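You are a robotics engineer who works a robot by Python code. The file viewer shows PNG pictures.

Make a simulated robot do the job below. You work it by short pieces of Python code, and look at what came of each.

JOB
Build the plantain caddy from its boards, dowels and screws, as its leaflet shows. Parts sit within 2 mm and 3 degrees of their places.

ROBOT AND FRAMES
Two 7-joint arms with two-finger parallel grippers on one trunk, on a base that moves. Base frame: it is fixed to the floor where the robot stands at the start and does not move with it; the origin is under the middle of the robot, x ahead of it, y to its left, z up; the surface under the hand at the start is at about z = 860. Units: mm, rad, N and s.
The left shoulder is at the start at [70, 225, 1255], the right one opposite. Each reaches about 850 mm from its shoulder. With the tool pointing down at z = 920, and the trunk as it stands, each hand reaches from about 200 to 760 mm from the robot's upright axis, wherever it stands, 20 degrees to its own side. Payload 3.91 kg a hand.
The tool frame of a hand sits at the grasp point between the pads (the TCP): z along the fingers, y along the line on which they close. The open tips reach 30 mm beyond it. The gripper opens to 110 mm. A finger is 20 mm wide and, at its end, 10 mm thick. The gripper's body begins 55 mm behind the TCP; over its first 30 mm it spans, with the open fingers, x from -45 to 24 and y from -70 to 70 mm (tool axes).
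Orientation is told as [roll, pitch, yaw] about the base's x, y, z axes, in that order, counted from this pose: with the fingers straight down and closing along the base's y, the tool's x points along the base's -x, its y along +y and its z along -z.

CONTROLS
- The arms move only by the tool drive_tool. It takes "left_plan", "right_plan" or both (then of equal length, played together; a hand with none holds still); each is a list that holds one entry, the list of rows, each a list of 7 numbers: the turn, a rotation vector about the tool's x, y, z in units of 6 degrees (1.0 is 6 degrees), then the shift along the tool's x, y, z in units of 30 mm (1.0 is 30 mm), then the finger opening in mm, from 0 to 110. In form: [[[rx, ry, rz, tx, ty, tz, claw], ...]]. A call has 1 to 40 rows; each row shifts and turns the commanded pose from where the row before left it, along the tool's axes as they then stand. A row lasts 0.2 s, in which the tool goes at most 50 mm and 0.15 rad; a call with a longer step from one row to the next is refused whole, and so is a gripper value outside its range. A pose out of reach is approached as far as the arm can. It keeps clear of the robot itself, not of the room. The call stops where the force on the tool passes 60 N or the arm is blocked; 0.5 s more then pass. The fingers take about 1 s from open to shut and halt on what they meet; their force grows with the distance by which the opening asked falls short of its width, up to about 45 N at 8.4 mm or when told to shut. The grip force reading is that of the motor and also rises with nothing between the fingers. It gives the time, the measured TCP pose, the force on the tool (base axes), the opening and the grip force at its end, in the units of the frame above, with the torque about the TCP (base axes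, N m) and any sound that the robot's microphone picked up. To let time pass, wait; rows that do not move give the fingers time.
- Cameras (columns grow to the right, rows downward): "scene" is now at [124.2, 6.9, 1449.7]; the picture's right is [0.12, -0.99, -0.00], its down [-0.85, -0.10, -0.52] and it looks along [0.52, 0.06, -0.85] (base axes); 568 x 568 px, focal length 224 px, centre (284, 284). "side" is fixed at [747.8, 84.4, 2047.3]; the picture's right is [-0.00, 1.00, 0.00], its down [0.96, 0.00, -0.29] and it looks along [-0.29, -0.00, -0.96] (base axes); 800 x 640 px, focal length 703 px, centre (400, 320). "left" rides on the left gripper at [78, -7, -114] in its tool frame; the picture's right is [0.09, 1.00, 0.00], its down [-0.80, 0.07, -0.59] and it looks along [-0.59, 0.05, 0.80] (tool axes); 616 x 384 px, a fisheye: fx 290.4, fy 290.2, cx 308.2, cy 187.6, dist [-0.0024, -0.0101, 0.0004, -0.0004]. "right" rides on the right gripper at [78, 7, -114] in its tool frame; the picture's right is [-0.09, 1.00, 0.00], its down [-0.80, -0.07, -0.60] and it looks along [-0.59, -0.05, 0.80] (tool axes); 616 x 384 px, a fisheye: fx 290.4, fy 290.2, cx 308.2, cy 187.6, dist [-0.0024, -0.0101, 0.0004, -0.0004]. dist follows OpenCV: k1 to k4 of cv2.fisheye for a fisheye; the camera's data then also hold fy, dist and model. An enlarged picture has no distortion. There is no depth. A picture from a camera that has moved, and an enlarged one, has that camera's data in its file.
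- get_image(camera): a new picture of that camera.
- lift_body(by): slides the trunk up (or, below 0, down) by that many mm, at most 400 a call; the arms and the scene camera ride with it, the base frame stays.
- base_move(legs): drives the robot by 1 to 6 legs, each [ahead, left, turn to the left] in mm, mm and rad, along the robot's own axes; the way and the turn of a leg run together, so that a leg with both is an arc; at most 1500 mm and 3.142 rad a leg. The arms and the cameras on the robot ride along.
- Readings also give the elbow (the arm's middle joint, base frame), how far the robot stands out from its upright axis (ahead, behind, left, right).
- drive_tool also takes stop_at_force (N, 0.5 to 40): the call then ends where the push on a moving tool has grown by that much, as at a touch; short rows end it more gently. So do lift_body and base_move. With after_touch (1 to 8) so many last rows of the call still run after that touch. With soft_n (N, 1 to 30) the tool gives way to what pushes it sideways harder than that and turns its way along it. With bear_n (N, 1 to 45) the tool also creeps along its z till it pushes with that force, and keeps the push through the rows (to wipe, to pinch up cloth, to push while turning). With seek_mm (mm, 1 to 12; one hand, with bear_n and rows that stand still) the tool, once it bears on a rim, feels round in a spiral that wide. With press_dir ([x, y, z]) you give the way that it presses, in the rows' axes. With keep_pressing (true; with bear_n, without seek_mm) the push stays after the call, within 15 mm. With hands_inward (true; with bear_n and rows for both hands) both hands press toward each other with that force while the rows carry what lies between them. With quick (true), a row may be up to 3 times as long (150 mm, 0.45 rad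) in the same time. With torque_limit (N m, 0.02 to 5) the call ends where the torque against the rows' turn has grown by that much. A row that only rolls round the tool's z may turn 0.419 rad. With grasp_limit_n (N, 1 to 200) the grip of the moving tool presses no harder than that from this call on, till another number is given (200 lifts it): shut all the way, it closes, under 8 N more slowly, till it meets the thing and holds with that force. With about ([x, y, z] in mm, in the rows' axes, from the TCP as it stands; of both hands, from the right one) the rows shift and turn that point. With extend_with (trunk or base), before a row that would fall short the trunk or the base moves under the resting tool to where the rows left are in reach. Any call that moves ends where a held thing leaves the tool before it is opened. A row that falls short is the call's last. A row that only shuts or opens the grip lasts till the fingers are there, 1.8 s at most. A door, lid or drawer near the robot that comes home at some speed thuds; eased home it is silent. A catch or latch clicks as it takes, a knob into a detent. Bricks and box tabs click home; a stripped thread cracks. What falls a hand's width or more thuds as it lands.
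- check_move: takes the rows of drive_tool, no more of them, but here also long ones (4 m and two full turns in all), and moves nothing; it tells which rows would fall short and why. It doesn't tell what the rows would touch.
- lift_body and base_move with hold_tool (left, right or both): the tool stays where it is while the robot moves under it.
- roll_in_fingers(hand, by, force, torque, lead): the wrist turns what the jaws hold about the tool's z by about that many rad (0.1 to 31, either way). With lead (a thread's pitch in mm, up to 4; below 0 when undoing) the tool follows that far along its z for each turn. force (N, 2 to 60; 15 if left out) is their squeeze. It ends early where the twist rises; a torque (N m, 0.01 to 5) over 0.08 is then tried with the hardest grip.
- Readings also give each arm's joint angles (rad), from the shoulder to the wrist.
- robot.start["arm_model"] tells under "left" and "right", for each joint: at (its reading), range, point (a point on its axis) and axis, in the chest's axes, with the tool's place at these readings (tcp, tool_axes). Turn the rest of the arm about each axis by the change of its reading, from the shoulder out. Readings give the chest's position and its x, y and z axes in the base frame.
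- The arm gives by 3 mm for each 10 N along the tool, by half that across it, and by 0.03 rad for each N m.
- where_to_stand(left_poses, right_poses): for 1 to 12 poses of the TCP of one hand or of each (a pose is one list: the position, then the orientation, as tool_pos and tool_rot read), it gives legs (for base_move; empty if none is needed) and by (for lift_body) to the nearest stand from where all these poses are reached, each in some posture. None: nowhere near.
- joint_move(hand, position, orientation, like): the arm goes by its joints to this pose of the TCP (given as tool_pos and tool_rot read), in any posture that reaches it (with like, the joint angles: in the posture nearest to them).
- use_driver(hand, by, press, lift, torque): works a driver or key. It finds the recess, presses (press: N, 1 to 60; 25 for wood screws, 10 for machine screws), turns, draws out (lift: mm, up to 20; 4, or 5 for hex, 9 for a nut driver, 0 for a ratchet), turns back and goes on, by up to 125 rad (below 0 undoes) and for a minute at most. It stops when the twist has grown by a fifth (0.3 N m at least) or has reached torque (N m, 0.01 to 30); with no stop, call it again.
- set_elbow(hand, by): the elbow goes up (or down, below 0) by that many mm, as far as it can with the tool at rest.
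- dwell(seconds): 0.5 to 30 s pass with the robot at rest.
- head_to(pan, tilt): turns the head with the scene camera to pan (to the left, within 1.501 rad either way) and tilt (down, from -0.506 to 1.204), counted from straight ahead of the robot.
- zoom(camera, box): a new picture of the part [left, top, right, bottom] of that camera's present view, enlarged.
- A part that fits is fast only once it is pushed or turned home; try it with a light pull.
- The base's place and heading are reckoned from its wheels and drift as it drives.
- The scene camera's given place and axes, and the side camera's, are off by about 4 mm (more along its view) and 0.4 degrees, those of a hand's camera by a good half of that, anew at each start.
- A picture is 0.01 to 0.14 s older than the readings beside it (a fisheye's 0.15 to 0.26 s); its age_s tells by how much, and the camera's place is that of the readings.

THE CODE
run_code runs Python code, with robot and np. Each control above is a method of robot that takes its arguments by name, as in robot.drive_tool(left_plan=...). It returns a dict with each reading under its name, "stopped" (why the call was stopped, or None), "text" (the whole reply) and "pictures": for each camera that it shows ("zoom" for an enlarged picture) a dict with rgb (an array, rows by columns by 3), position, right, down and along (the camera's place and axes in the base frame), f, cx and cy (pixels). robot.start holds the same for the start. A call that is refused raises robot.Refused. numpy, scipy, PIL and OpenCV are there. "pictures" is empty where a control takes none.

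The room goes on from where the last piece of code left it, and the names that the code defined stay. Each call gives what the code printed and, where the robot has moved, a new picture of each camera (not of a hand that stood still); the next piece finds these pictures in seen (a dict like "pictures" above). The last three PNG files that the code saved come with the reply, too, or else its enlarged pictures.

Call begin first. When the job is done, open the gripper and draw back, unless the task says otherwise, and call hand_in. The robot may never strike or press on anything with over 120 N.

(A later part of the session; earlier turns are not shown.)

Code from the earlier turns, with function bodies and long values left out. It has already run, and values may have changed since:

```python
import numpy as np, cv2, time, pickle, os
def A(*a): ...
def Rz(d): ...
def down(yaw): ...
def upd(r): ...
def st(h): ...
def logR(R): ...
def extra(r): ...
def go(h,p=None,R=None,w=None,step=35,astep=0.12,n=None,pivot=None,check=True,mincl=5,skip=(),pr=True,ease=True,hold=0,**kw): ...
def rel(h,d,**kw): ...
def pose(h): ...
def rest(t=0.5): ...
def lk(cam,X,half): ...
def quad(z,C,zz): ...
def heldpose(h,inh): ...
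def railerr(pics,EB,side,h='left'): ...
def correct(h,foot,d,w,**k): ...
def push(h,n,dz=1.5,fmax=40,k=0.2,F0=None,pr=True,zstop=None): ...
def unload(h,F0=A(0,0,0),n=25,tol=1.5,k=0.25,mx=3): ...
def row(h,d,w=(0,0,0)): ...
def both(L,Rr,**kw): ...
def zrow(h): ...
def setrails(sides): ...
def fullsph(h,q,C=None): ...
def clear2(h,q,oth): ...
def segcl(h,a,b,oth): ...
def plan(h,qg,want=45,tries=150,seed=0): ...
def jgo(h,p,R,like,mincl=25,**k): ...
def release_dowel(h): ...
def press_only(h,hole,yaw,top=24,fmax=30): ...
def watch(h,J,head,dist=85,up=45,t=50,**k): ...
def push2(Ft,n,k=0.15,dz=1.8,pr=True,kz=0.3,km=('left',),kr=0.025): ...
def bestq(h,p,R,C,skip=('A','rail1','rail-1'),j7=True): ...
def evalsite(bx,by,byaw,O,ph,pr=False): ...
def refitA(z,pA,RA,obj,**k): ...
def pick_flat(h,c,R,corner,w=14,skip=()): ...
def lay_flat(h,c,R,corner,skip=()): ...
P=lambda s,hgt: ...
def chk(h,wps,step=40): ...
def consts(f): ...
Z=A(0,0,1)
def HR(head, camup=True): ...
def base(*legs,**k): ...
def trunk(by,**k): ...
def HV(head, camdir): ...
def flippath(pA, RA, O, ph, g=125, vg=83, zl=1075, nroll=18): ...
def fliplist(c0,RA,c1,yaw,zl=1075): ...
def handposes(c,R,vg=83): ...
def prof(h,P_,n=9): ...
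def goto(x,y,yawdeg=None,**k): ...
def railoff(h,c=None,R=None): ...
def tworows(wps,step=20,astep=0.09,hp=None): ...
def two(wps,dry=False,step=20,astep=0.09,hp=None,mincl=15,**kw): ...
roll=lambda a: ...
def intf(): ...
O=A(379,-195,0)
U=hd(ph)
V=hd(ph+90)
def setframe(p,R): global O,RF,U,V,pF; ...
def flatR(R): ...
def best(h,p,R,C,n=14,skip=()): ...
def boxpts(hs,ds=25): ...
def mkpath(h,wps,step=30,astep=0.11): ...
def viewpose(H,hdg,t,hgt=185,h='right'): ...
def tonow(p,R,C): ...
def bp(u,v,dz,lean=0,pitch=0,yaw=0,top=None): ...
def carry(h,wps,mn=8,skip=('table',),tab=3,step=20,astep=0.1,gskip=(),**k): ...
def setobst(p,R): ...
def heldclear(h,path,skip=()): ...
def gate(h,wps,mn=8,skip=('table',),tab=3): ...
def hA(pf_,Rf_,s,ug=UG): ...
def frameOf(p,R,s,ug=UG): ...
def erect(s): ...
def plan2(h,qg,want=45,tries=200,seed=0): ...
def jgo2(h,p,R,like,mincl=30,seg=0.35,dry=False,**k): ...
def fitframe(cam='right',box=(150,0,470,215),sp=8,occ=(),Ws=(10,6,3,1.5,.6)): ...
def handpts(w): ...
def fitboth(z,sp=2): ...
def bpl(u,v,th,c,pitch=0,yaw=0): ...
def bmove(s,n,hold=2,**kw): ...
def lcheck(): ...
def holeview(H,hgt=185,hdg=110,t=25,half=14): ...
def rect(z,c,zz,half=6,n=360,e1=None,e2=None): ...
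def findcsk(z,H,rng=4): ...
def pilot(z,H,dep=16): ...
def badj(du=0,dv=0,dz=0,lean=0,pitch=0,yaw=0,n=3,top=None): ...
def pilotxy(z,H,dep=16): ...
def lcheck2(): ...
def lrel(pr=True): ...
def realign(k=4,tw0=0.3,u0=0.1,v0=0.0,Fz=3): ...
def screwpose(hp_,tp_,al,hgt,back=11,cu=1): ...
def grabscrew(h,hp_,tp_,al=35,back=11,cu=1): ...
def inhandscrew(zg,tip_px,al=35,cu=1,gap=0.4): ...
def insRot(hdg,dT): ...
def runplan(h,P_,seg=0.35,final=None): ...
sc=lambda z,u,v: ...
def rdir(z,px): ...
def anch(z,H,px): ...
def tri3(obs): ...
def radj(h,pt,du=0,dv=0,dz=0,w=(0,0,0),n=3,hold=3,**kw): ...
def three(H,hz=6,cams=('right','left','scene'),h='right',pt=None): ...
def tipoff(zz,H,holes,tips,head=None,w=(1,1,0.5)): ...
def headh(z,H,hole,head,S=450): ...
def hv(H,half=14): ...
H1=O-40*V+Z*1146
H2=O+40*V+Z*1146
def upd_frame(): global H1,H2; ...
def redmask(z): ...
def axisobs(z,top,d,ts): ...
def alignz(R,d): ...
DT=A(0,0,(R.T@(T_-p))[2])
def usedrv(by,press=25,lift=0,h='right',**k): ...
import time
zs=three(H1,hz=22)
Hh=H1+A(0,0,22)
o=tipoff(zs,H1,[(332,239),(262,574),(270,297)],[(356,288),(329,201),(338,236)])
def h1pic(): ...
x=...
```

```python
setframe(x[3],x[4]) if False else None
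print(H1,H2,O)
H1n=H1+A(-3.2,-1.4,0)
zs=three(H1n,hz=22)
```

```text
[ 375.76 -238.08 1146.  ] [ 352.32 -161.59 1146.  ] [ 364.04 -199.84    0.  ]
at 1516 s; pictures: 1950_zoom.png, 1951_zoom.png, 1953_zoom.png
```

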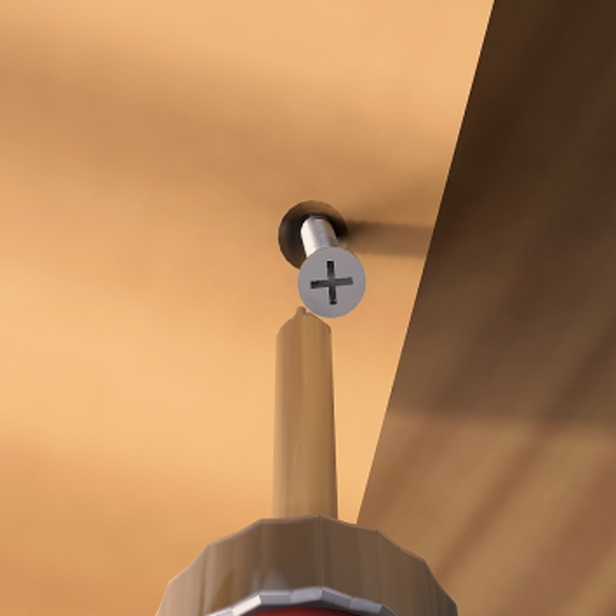

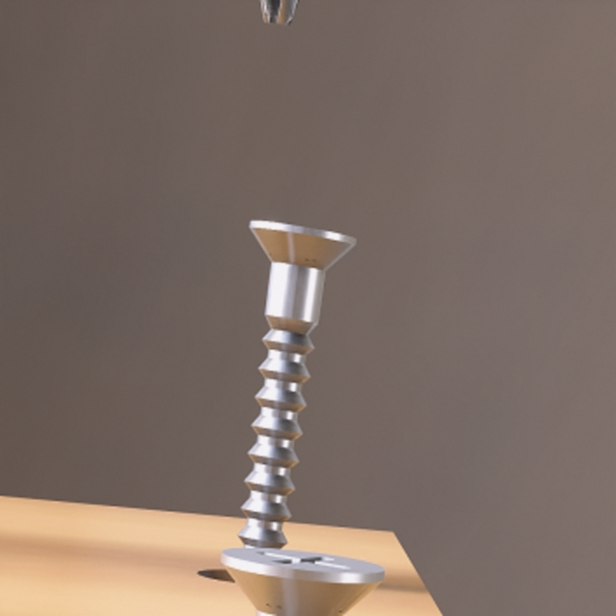

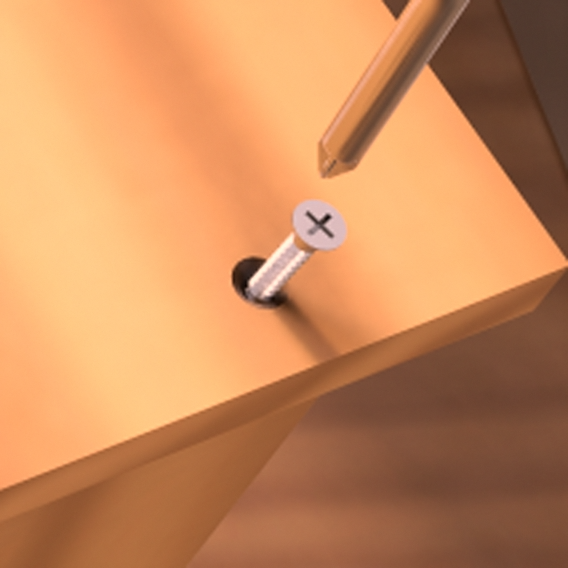

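```python
Hh=H1n+A(0,0,22)
o2=tipoff(zs,H1n,[(313,235),(252,577),(259,283)],[(332,283),(303,229),(320,225)])
o=tipoff(zs,Hh,[(332,283),(303,229),(320,225)],[(301,307),(277,24),(325,177)])
rel('right',-U*(o[0]-0.3)-V*(o[1]-0.1)+Z*(6-o[2]),n=3,hold=2,check=False)
rest(0.6)
zs=three(H1n,hz=22)
```

```text
tip [-1.89 -0.91 22.48] [0.22, 0.3, 0.74]
tip (first two) [-1.76 -1.19 22.73] [0.02, 0.02]
tip [ 3.19  0.68 11.09] [0.62, 0.46, 1.19]
tip (first two) [ 3.4   0.17 11.54] [0.32, 0.32]
right p [ 370.9 -240.6 1313.1] z [0.003, -0.006, -1.0] y [-0.814, -0.581, 0.001] F [1.0, -0.5, -1.4] M [0.0, -0.03, 0.0] w 26.5 g 45.7 | q [2.73, 0.79, -2.32, 2.33, -1.2, 0.65, 0.68] el [173.0, -460.0, 1635.0]
at 1518 s; pictures: scene, right, side, 1956_zoom.png, 1957_zoom.png, 1959_zoom.png
```

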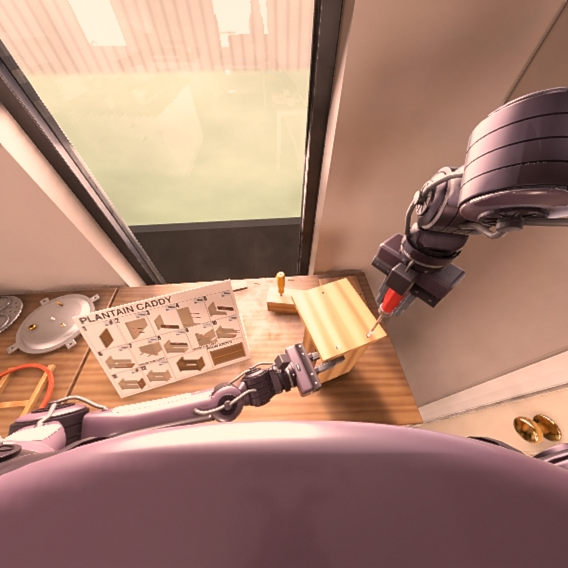

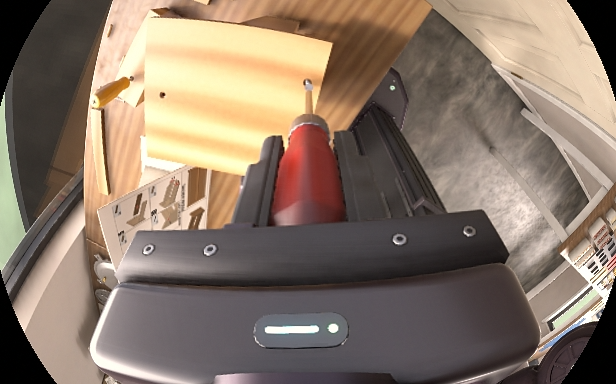

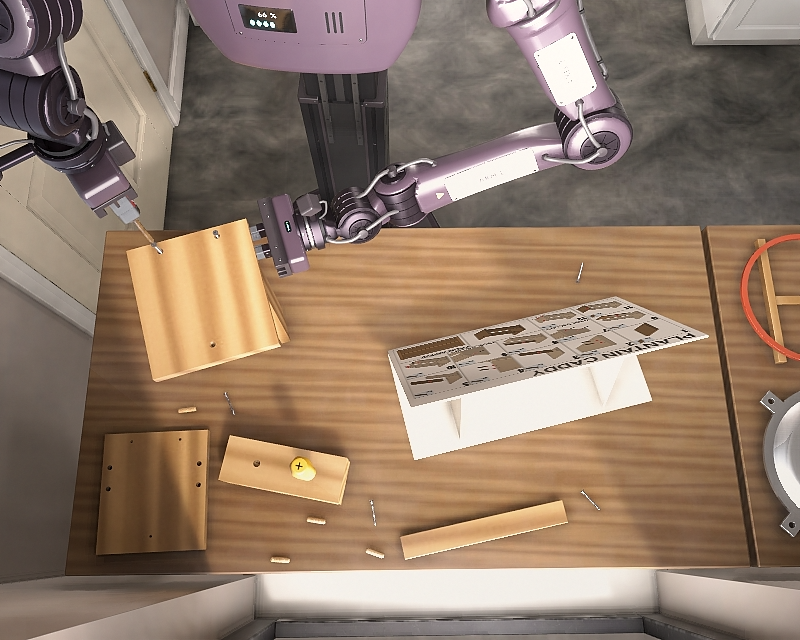

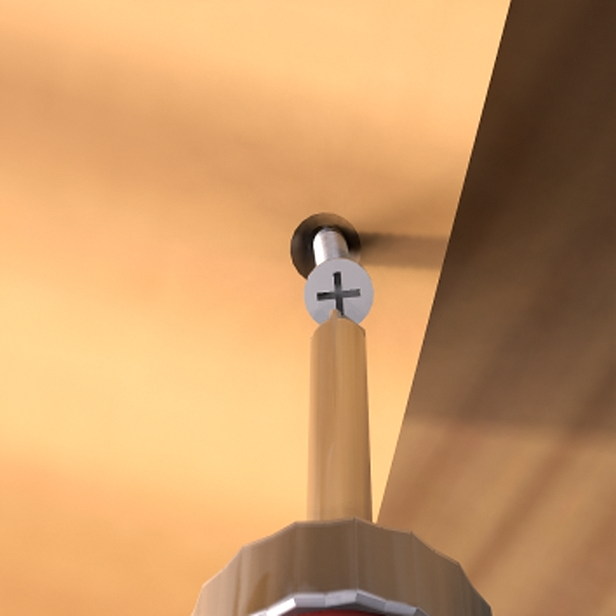

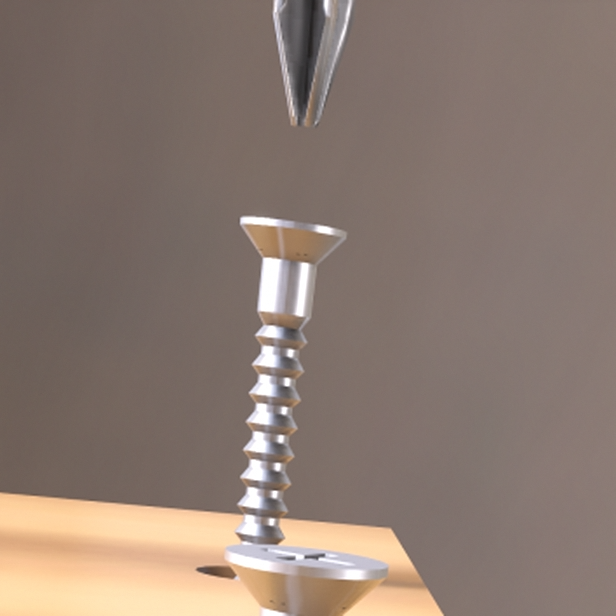

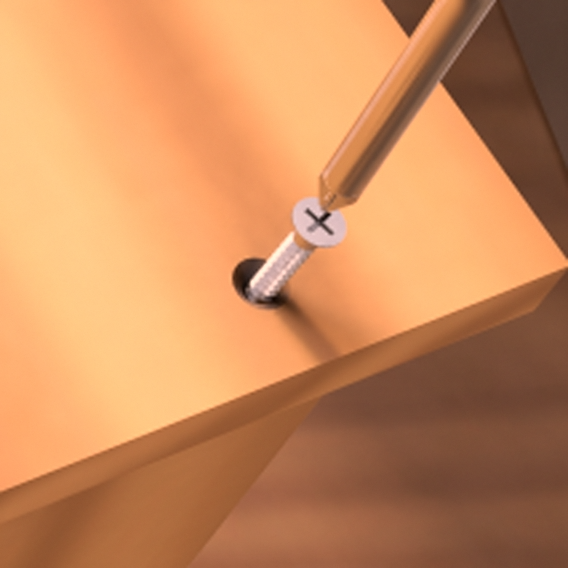

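```python
o=tipoff(zs,Hh,[(339,295),(293,224),(320,222)],[(336,310),(303,126),(326,209)])
t0=time.time()
r=usedrv(60,press=25,lift=0); print(time.time()-t0, r['clock'])
zs=three(H1n,hz=14)
x=lrel()
zs=three(H1n,hz=14)
```

```text
tip [0.03 0.46 5.45] [0.43, 0.35, 0.74]
tip (first two) [0.12 0.07 5.75] [0.25, 0.25]
  >> turned: 0.0 / stopped: the bit has slid off the head
right p [ 368.8 -242.4 1304. ] z [-0.031, 0.026, -0.999] y [-0.088, -0.996, -0.023] F [0.4, 1.2, -0.5] M [0.0, -0.01, 0.03] w 26.5 g 44.8 | q [2.58, 0.88, -2.19, 2.3, -1.32, 0.62, -0.23] el [190.0, -481.0, 1605.0] | STOP the bit has slid off the head
65.12753176689148 1542.2
L top [1.08 0.48 0.39] foot [ 2.57 -1.04] twist -0.13 | frame [ 359.89 -202.25 1130.63] 17.63 F [2.1, 0.7, 0.3]
at 1542 s; pictures: scene, right, left, side, 1967_zoom.png, 1968_zoom.png, 1970_zoom.png
```

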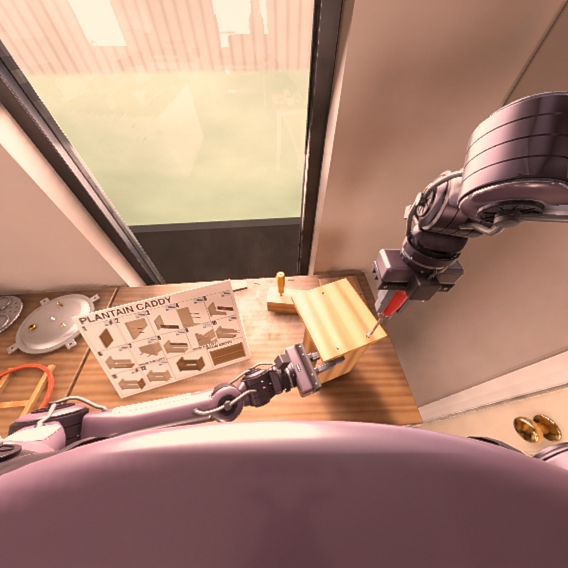

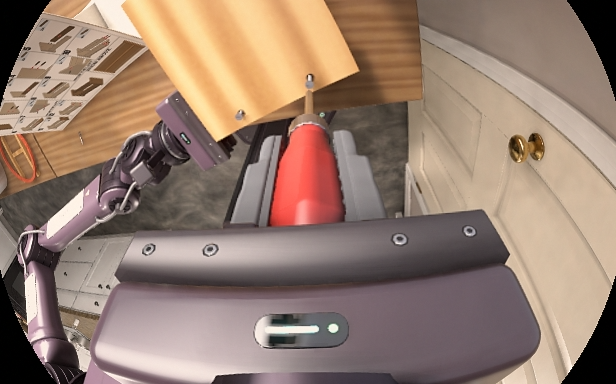

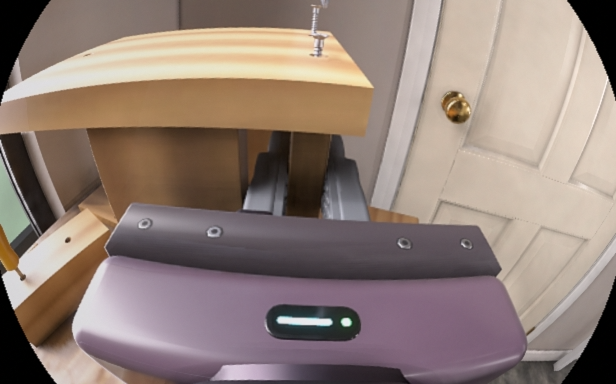

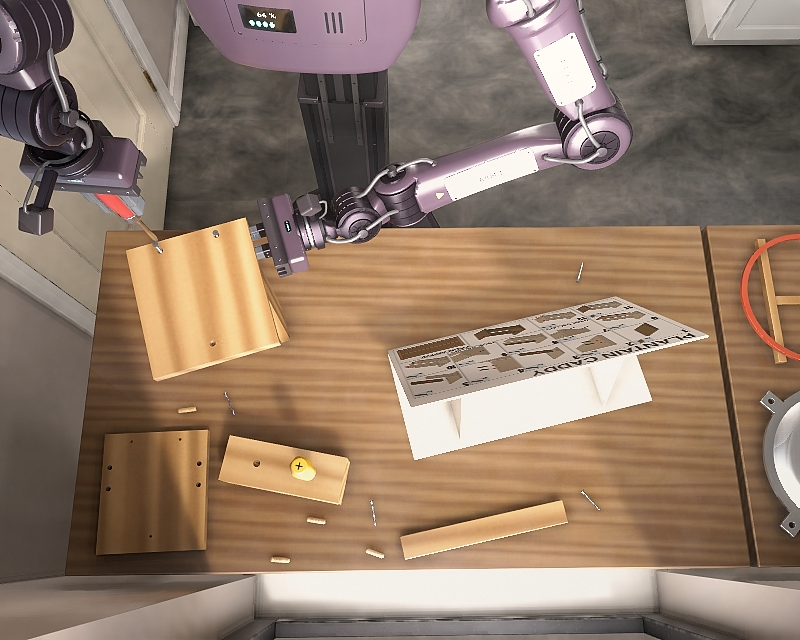

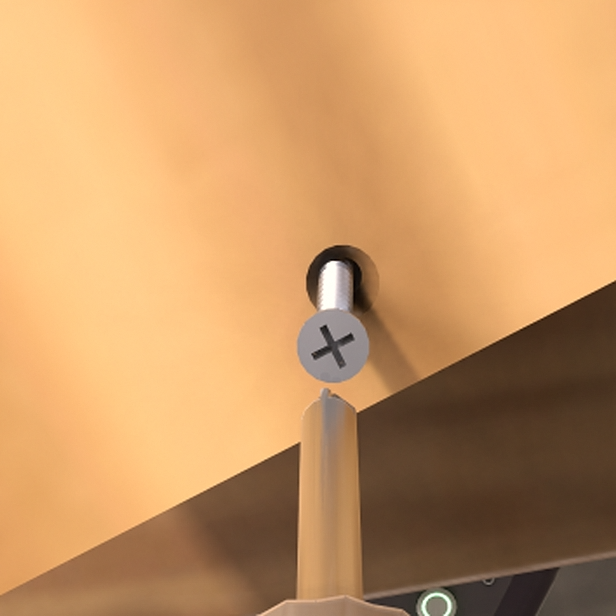

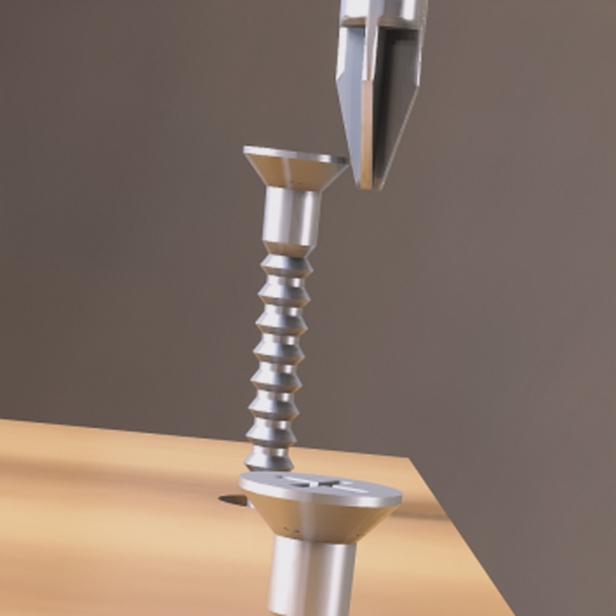

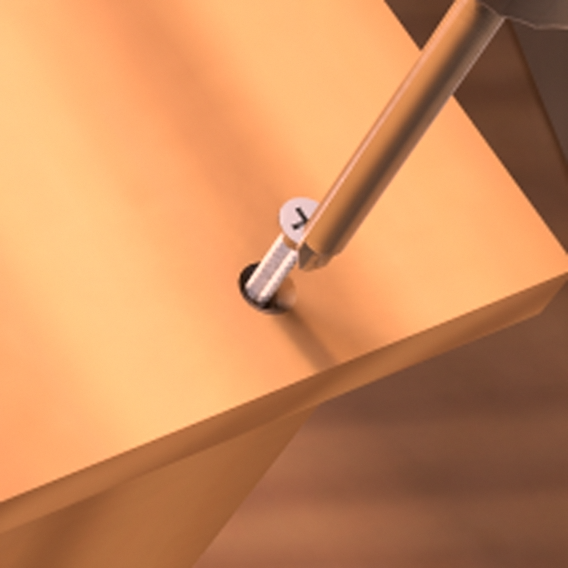

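```python
p,R=pose('right')
tip=p+R@DT
go('right',p-U*1.0+A(0,0,10),R,n=3,hold=1,check=False,pr=False)
p,R=pose('right'); tip=p+R@DT
Rn=down(175)
tipn=tip+U*6.0
go('right',tipn-Rn@DT,Rn,n=5,hold=2,check=False)
rest(0.6)
zs=three(H1n,hz=22)
```

```text
right p [ 372.7 -237.3 1314.4] z [-0.007, 0.004, -1.0] y [-0.088, -0.996, -0.003] F [0.7, -0.4, -1.0] M [-0.03, 0.0, 0.0] w 26.5 g 45.2 | q [2.59, 0.85, -2.15, 2.31, -1.32, 0.63, -0.2] el [197.0, -472.0, 1610.0]
at 1545 s; pictures: scene, right, left, side, 1975_zoom.png, 1976_zoom.png, 1978_zoom.png
```

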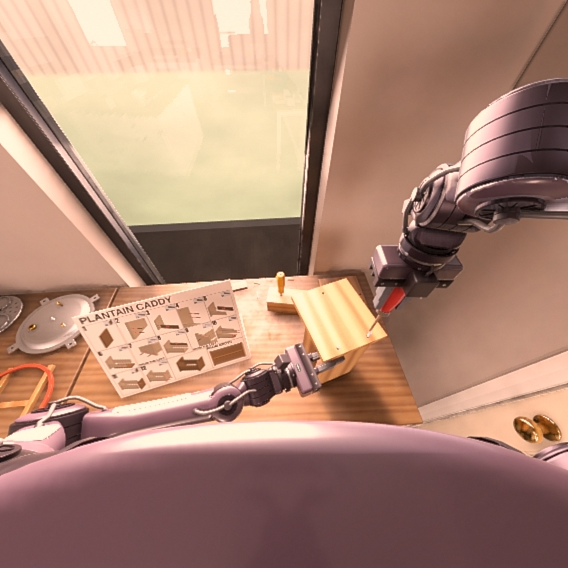

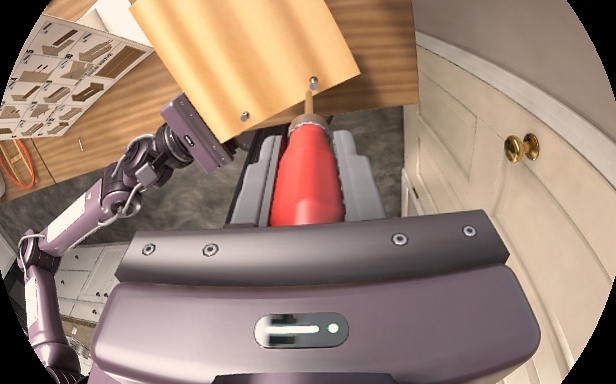

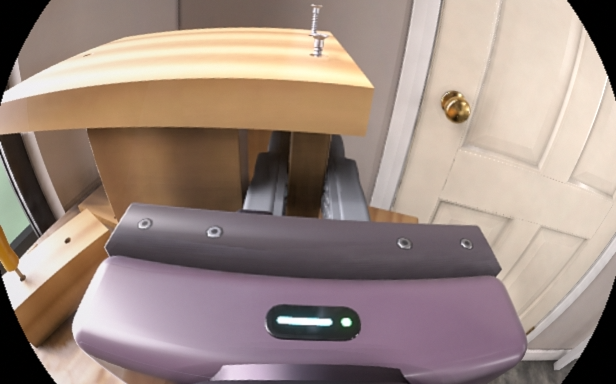

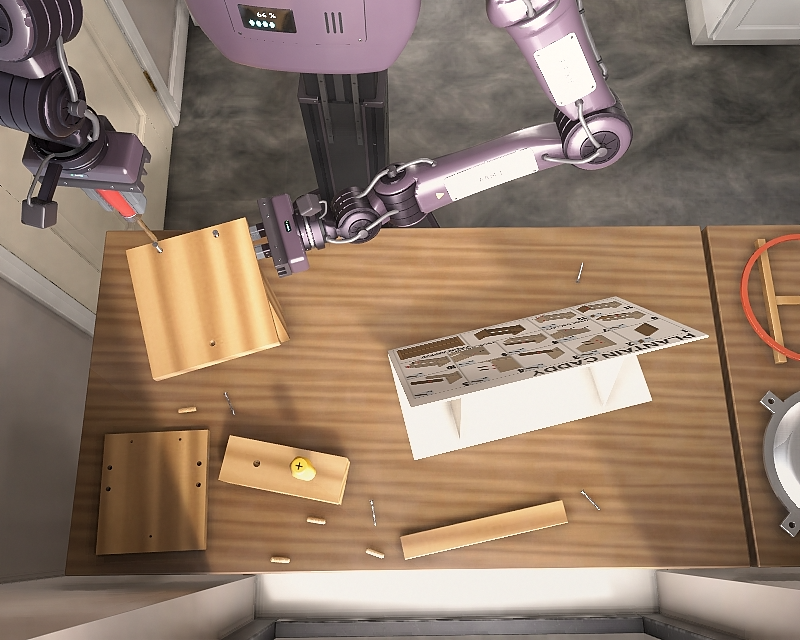

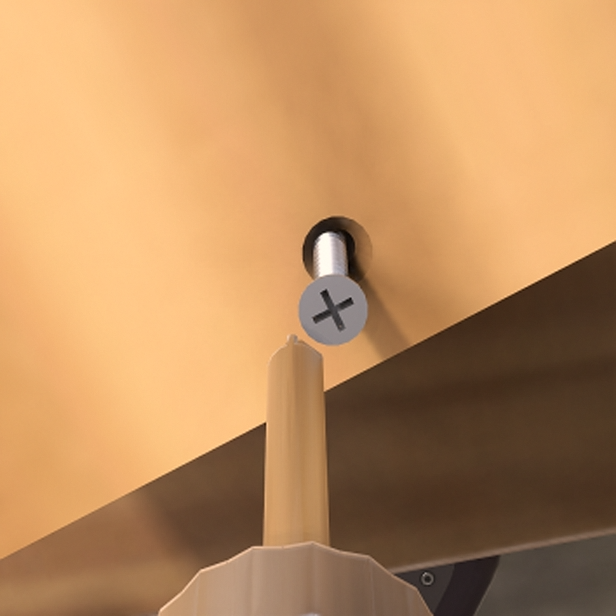

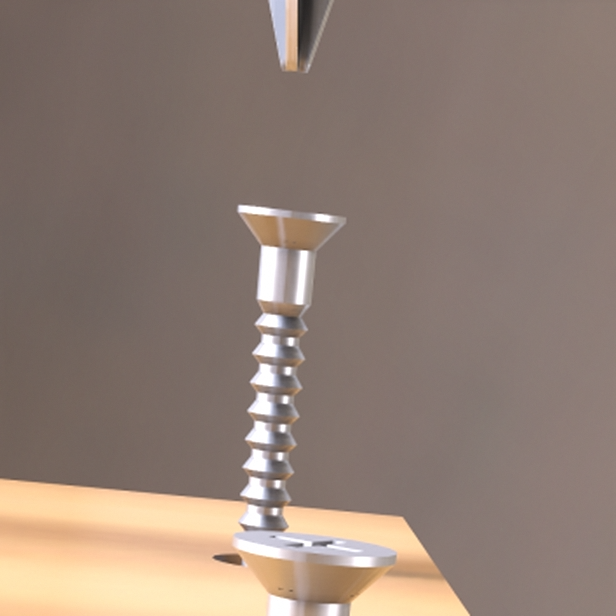

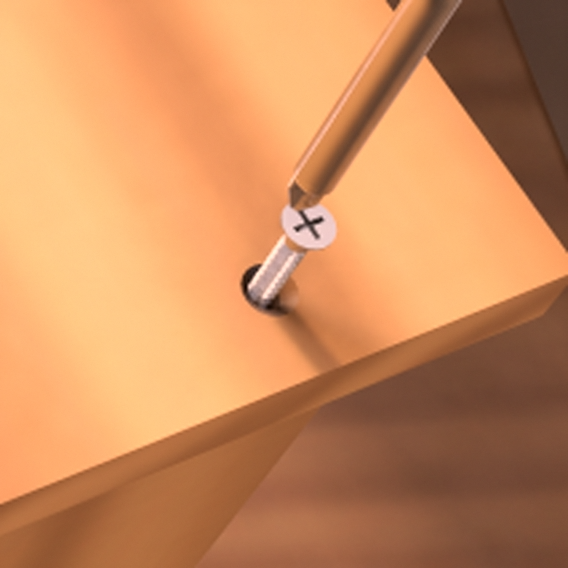

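```python
o=tipoff(zs,Hh,[(333,310),(292,212),(309,225)],[(293,336),(294,72),(296,211)])
rel('right',-U*(o[0])-V*(o[1]-0.2)+Z*(2.5-o[2]),n=4,hold=2,check=False)
rest(0.6)
zs=three(H1n,hz=22)
```

```text
tip [0.95 4.43 7.56] [0.62, 0.37, 0.95]
tip (first two) [1.21 4.36 7.78] [0.43, 0.43]
right p [ 372.2 -241.9 1309.8] z [-0.007, 0.004, -1.0] y [-0.088, -0.996, -0.003] F [-0.6, 0.6, -0.9] M [0.02, 0.0, -0.01] w 26.5 g 45.1 | q [2.59, 0.86, -2.17, 2.31, -1.33, 0.61, -0.21] el [193.0, -475.0, 1605.0]
at 1547 s; pictures: scene, right, left, side, 1982_zoom.png, 1983_zoom.png, 1985_zoom.png
```

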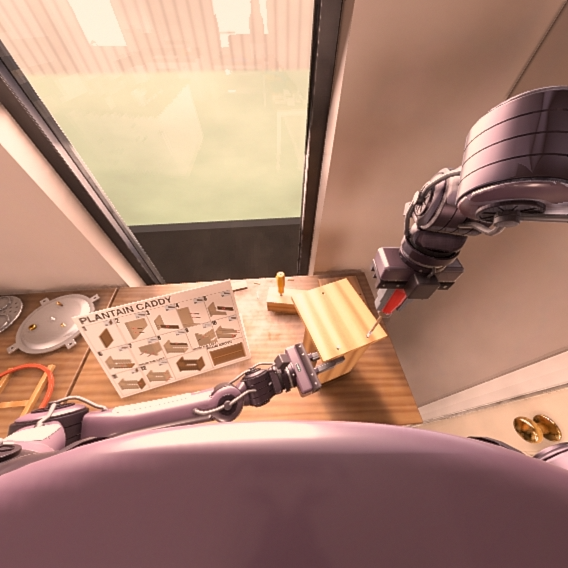

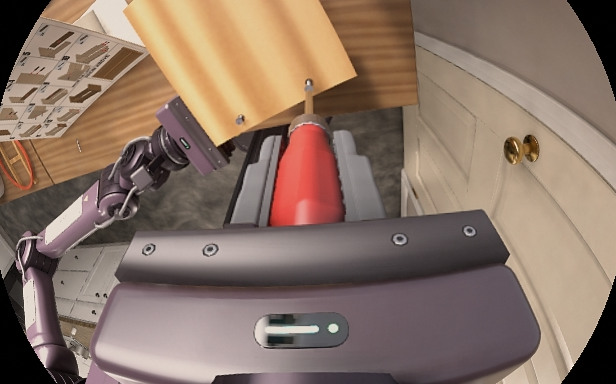

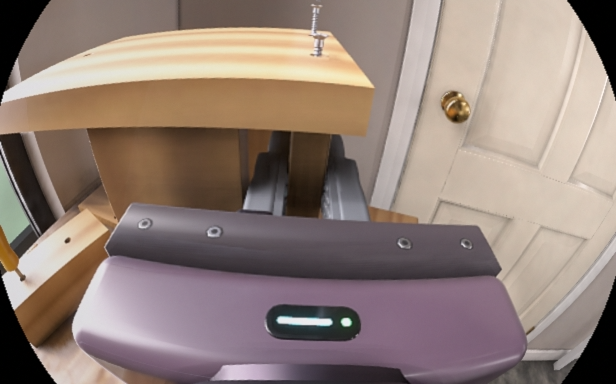

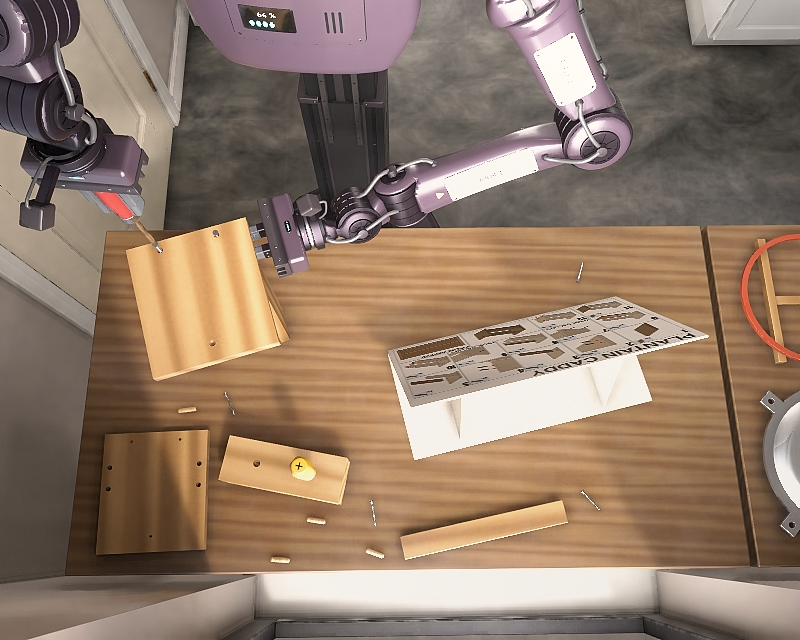

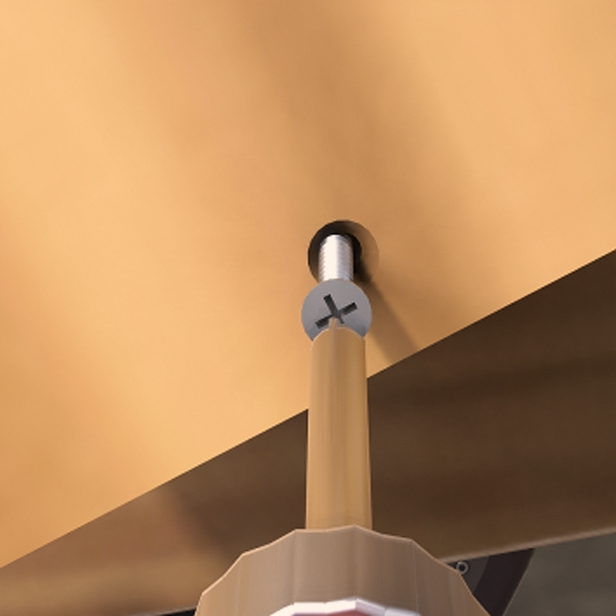

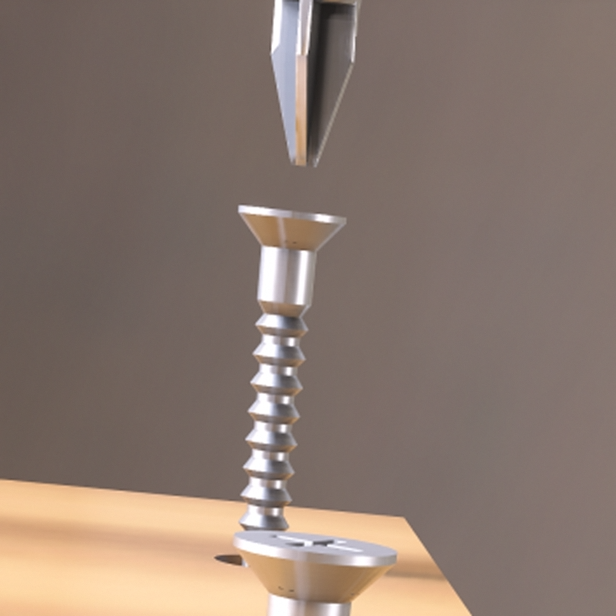

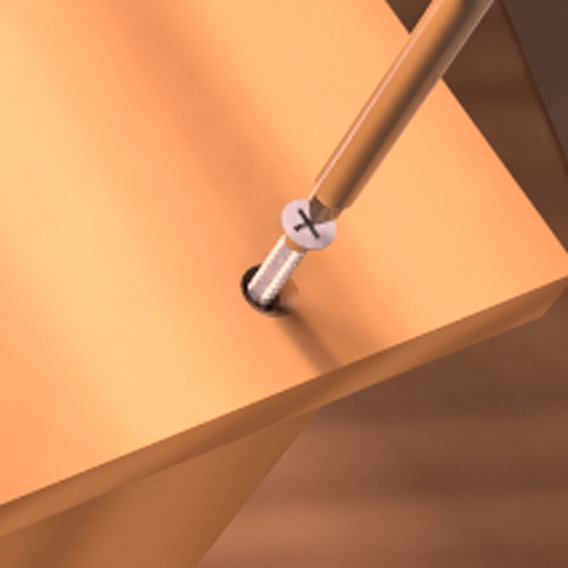

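```python
rel('right',U*0.3+Z*(-7.0),n=7,hold=1,check=False,stop_at_force=5)
rest(0.6)
zs=three(H1n,hz=22)
```

```text
>> stopped in row 6 (right hand): the force on the tool changed by as much as was asked; the commanded pose now lies on the row's line, as far along as the tool got
right p [ 372.7 -242.4 1305.2] z [-0.007, 0.004, -1.0] y [-0.088, -0.996, -0.003] F [0.4, -0.1, -0.8] M [0.04, -0.04, -0.03] w 26.5 g 45.3 | q [2.58, 0.86, -2.17, 2.31, -1.32, 0.6, -0.21] el [197.0, -479.0, 1606.0] | STOP stopped in row 6 (right hand): the force on the tool changed by as much as was asked; the commanded pose now lies on the row's line, as far along as the tool got
at 1549 s; pictures: scene, right, side, 1989_zoom.png, 1990_zoom.png, 1992_zoom.png
```

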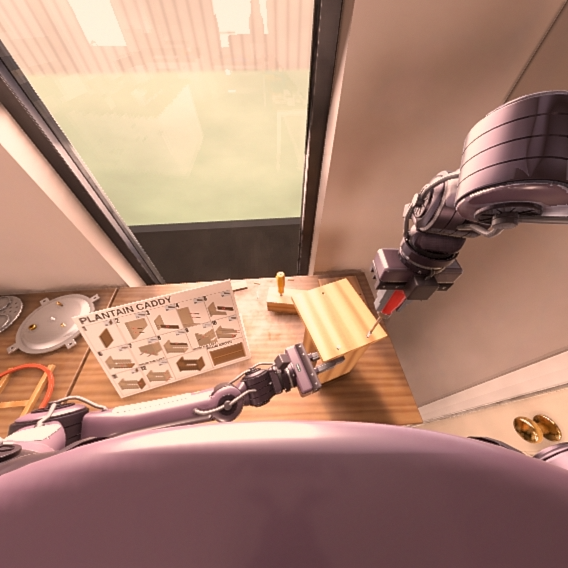

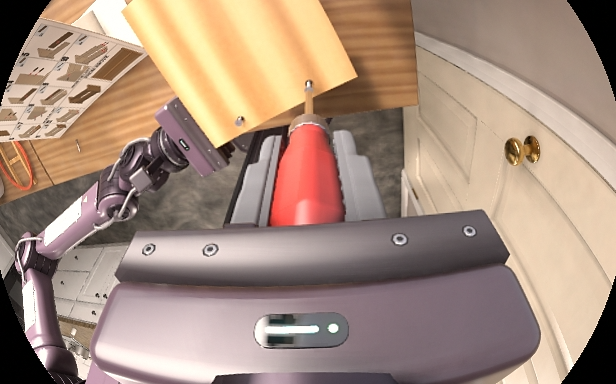

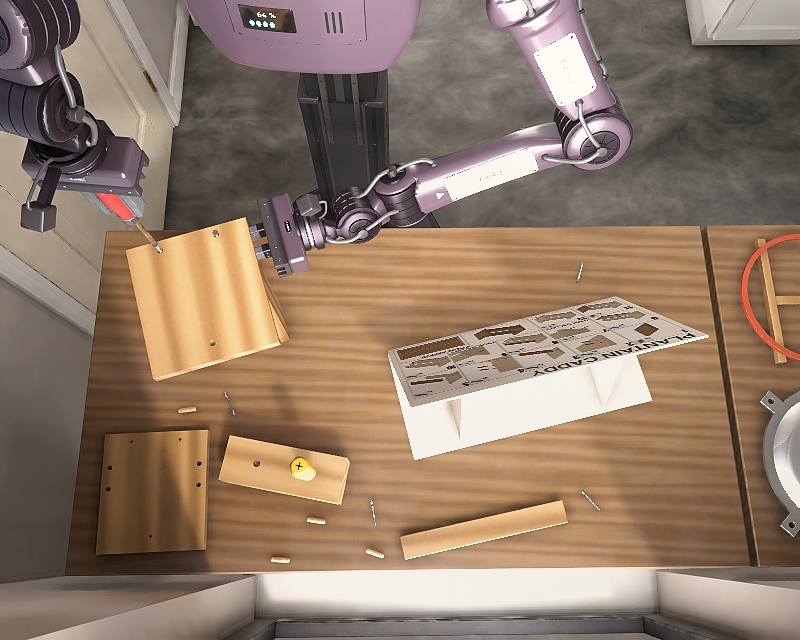

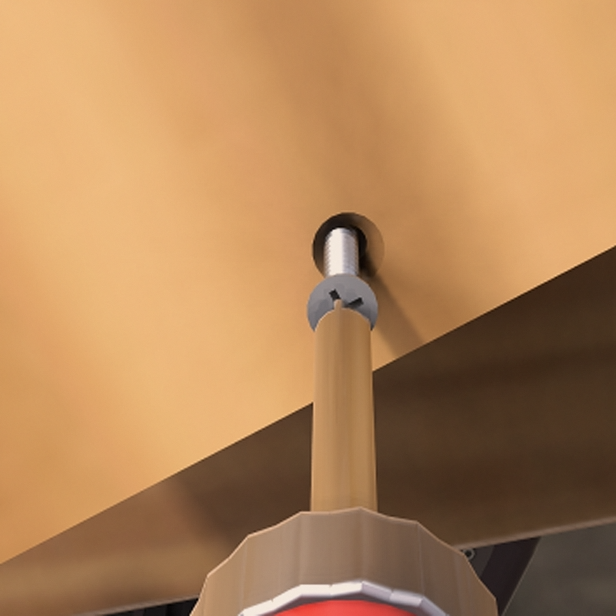

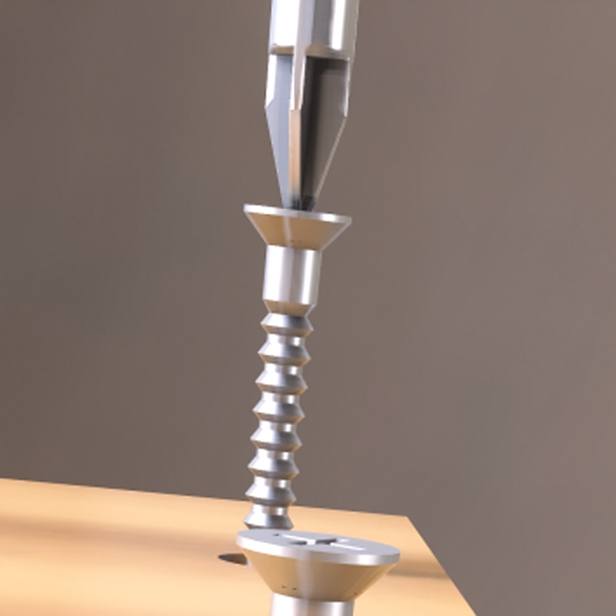

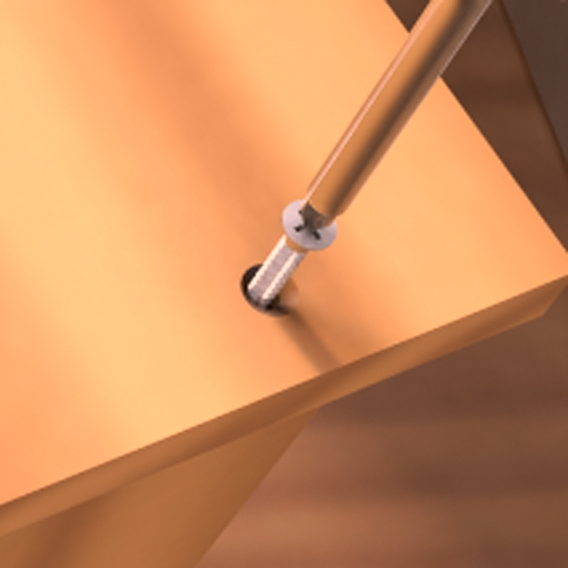

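```python
p,R=pose('right')
go('right',p+Z*1.5,R,n=1,check=False,pr=False)
p,R=pose('right')
go('right',p,R@Rz(-20),n=4,hold=1,check=False,pr=False)
rel('right',Z*(-5.5),n=6,hold=1,check=False,stop_at_force=5)
rest(0.6)
zs=three(H1n,hz=22)
```

```text
right p [ 372.1 -241.5 1303.1] z [-0.001, 0.002, -1.0] y [0.26, -0.966, -0.002] F [-0.2, -0.1, 2.3] M [-0.01, -0.02, -0.01] w 26.5 g 44.8 | q [2.57, 0.86, -2.17, 2.32, -1.32, 0.59, -0.56] el [196.0, -478.0, 1604.0]
at 1554 s; pictures: scene, right, side, 1998_zoom.png, 1999_zoom.png, 2001_zoom.png
```

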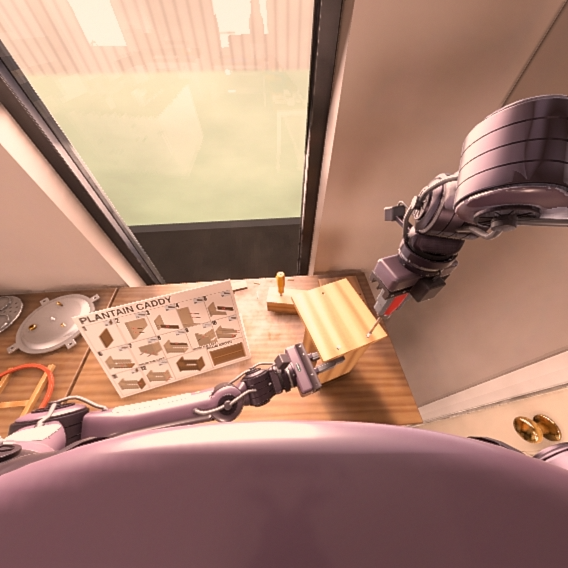

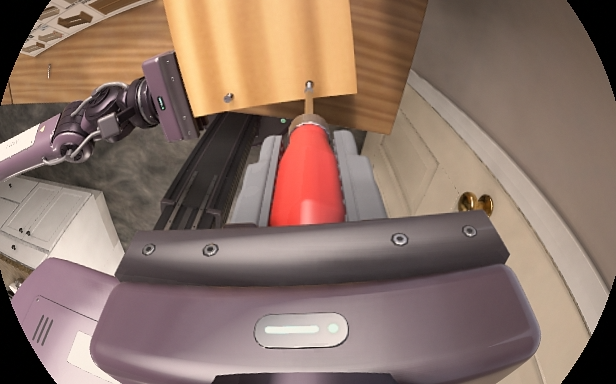

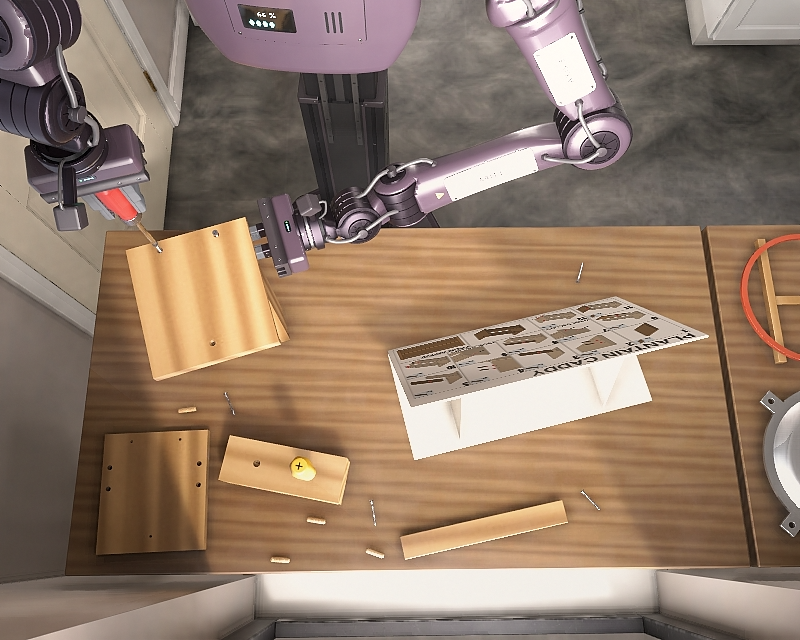

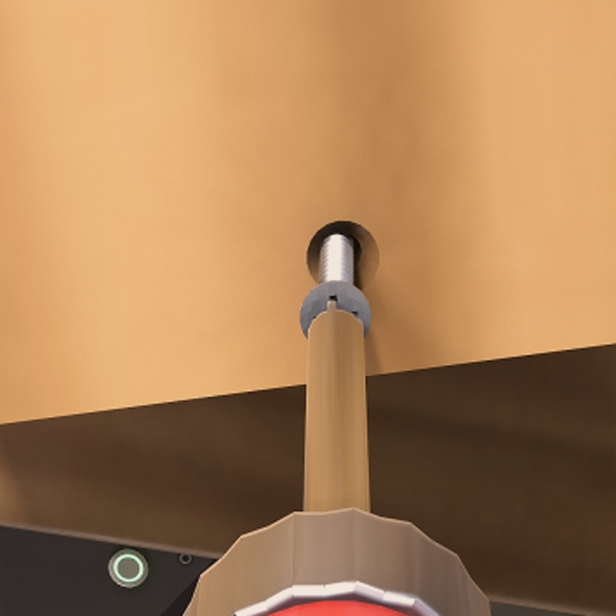

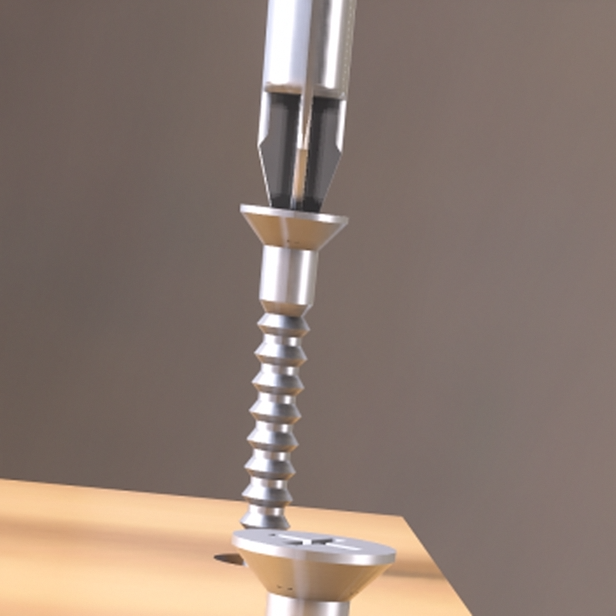

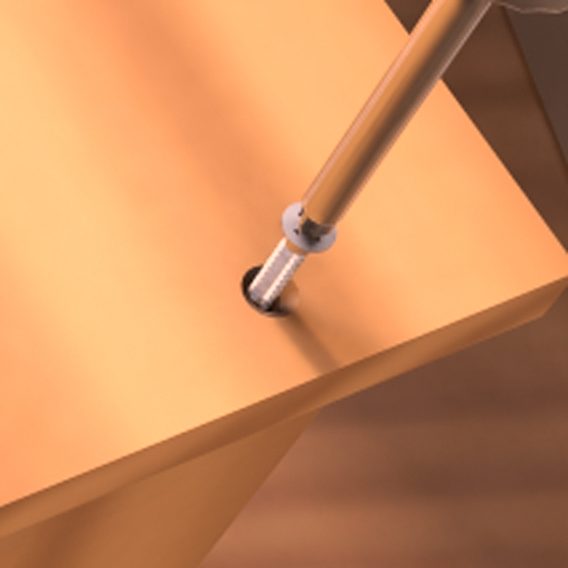

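```python
def turnrows(seq):
    rows=[]
    for a,n in seq:
        rows+= [[0,0,float(np.degrees(a/n)/6),0,0,0,0]]*n
    return rows
def strokes(seq,bear=22,h='right',**k):
    r=robot.drive_tool(**{h+'_plan':[turnrows(seq)]},bear_n=bear,**k); upd(r)
    try: extra(r)
    except Exception as e: pass
    st(h); return r
r=strokes([(0,5),(2.4,14),(0,2)])
print(r['text'][-600:])
zs=three(H1n,hz=18)
```

```text
right p [ 373.1 -241.3 1303.4] z [0.001, 0.003, -1.0] y [-0.846, 0.533, 0.001] F [-1.0, -0.1, 20.0] M [-0.09, 0.06, 0.04] w 26.5 g 44.6 | q [2.37, 0.92, -1.94, 2.3, -1.47, 0.53, 1.82] el [215.0, -490.0, 1570.0] 
[-1.0, -0.1, 20.0]
right_mean force: [-0.65, -0.67, 20.56]
right_moment: [-0.09, 0.06, 0.04]
right_gripper_width: 26.5
right_grasp_force: 44.6
right_joint angles: [2.37, 0.925, -1.944, 2.299, -1.473, 0.529, 1.815]
right_elbow: [214.6, -490.2, 1569.5]
right joints allow a turn about the tool's z of: [1.047, -4.887]
trunk travel left (down, up): [-931.0, 9.0]
robot x, y, heading: [26.7, -23.5, -0.06]
stands out: [415.0, 265.0, 457.0, 526.0]
chest position: [33.1, -24.6, 1435.2]
chest axes: [[0.9982, -0.0596, -0.0018], [0.0596, 0.9982, 0.0003], [0.0018, -0.0004, 1.0]]
head pan, tilt: [0.0, 0.902]
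at 1558 s; pictures: scene, right, side, 2004_zoom.png, 2005_zoom.png, 2007_zoom.png
```

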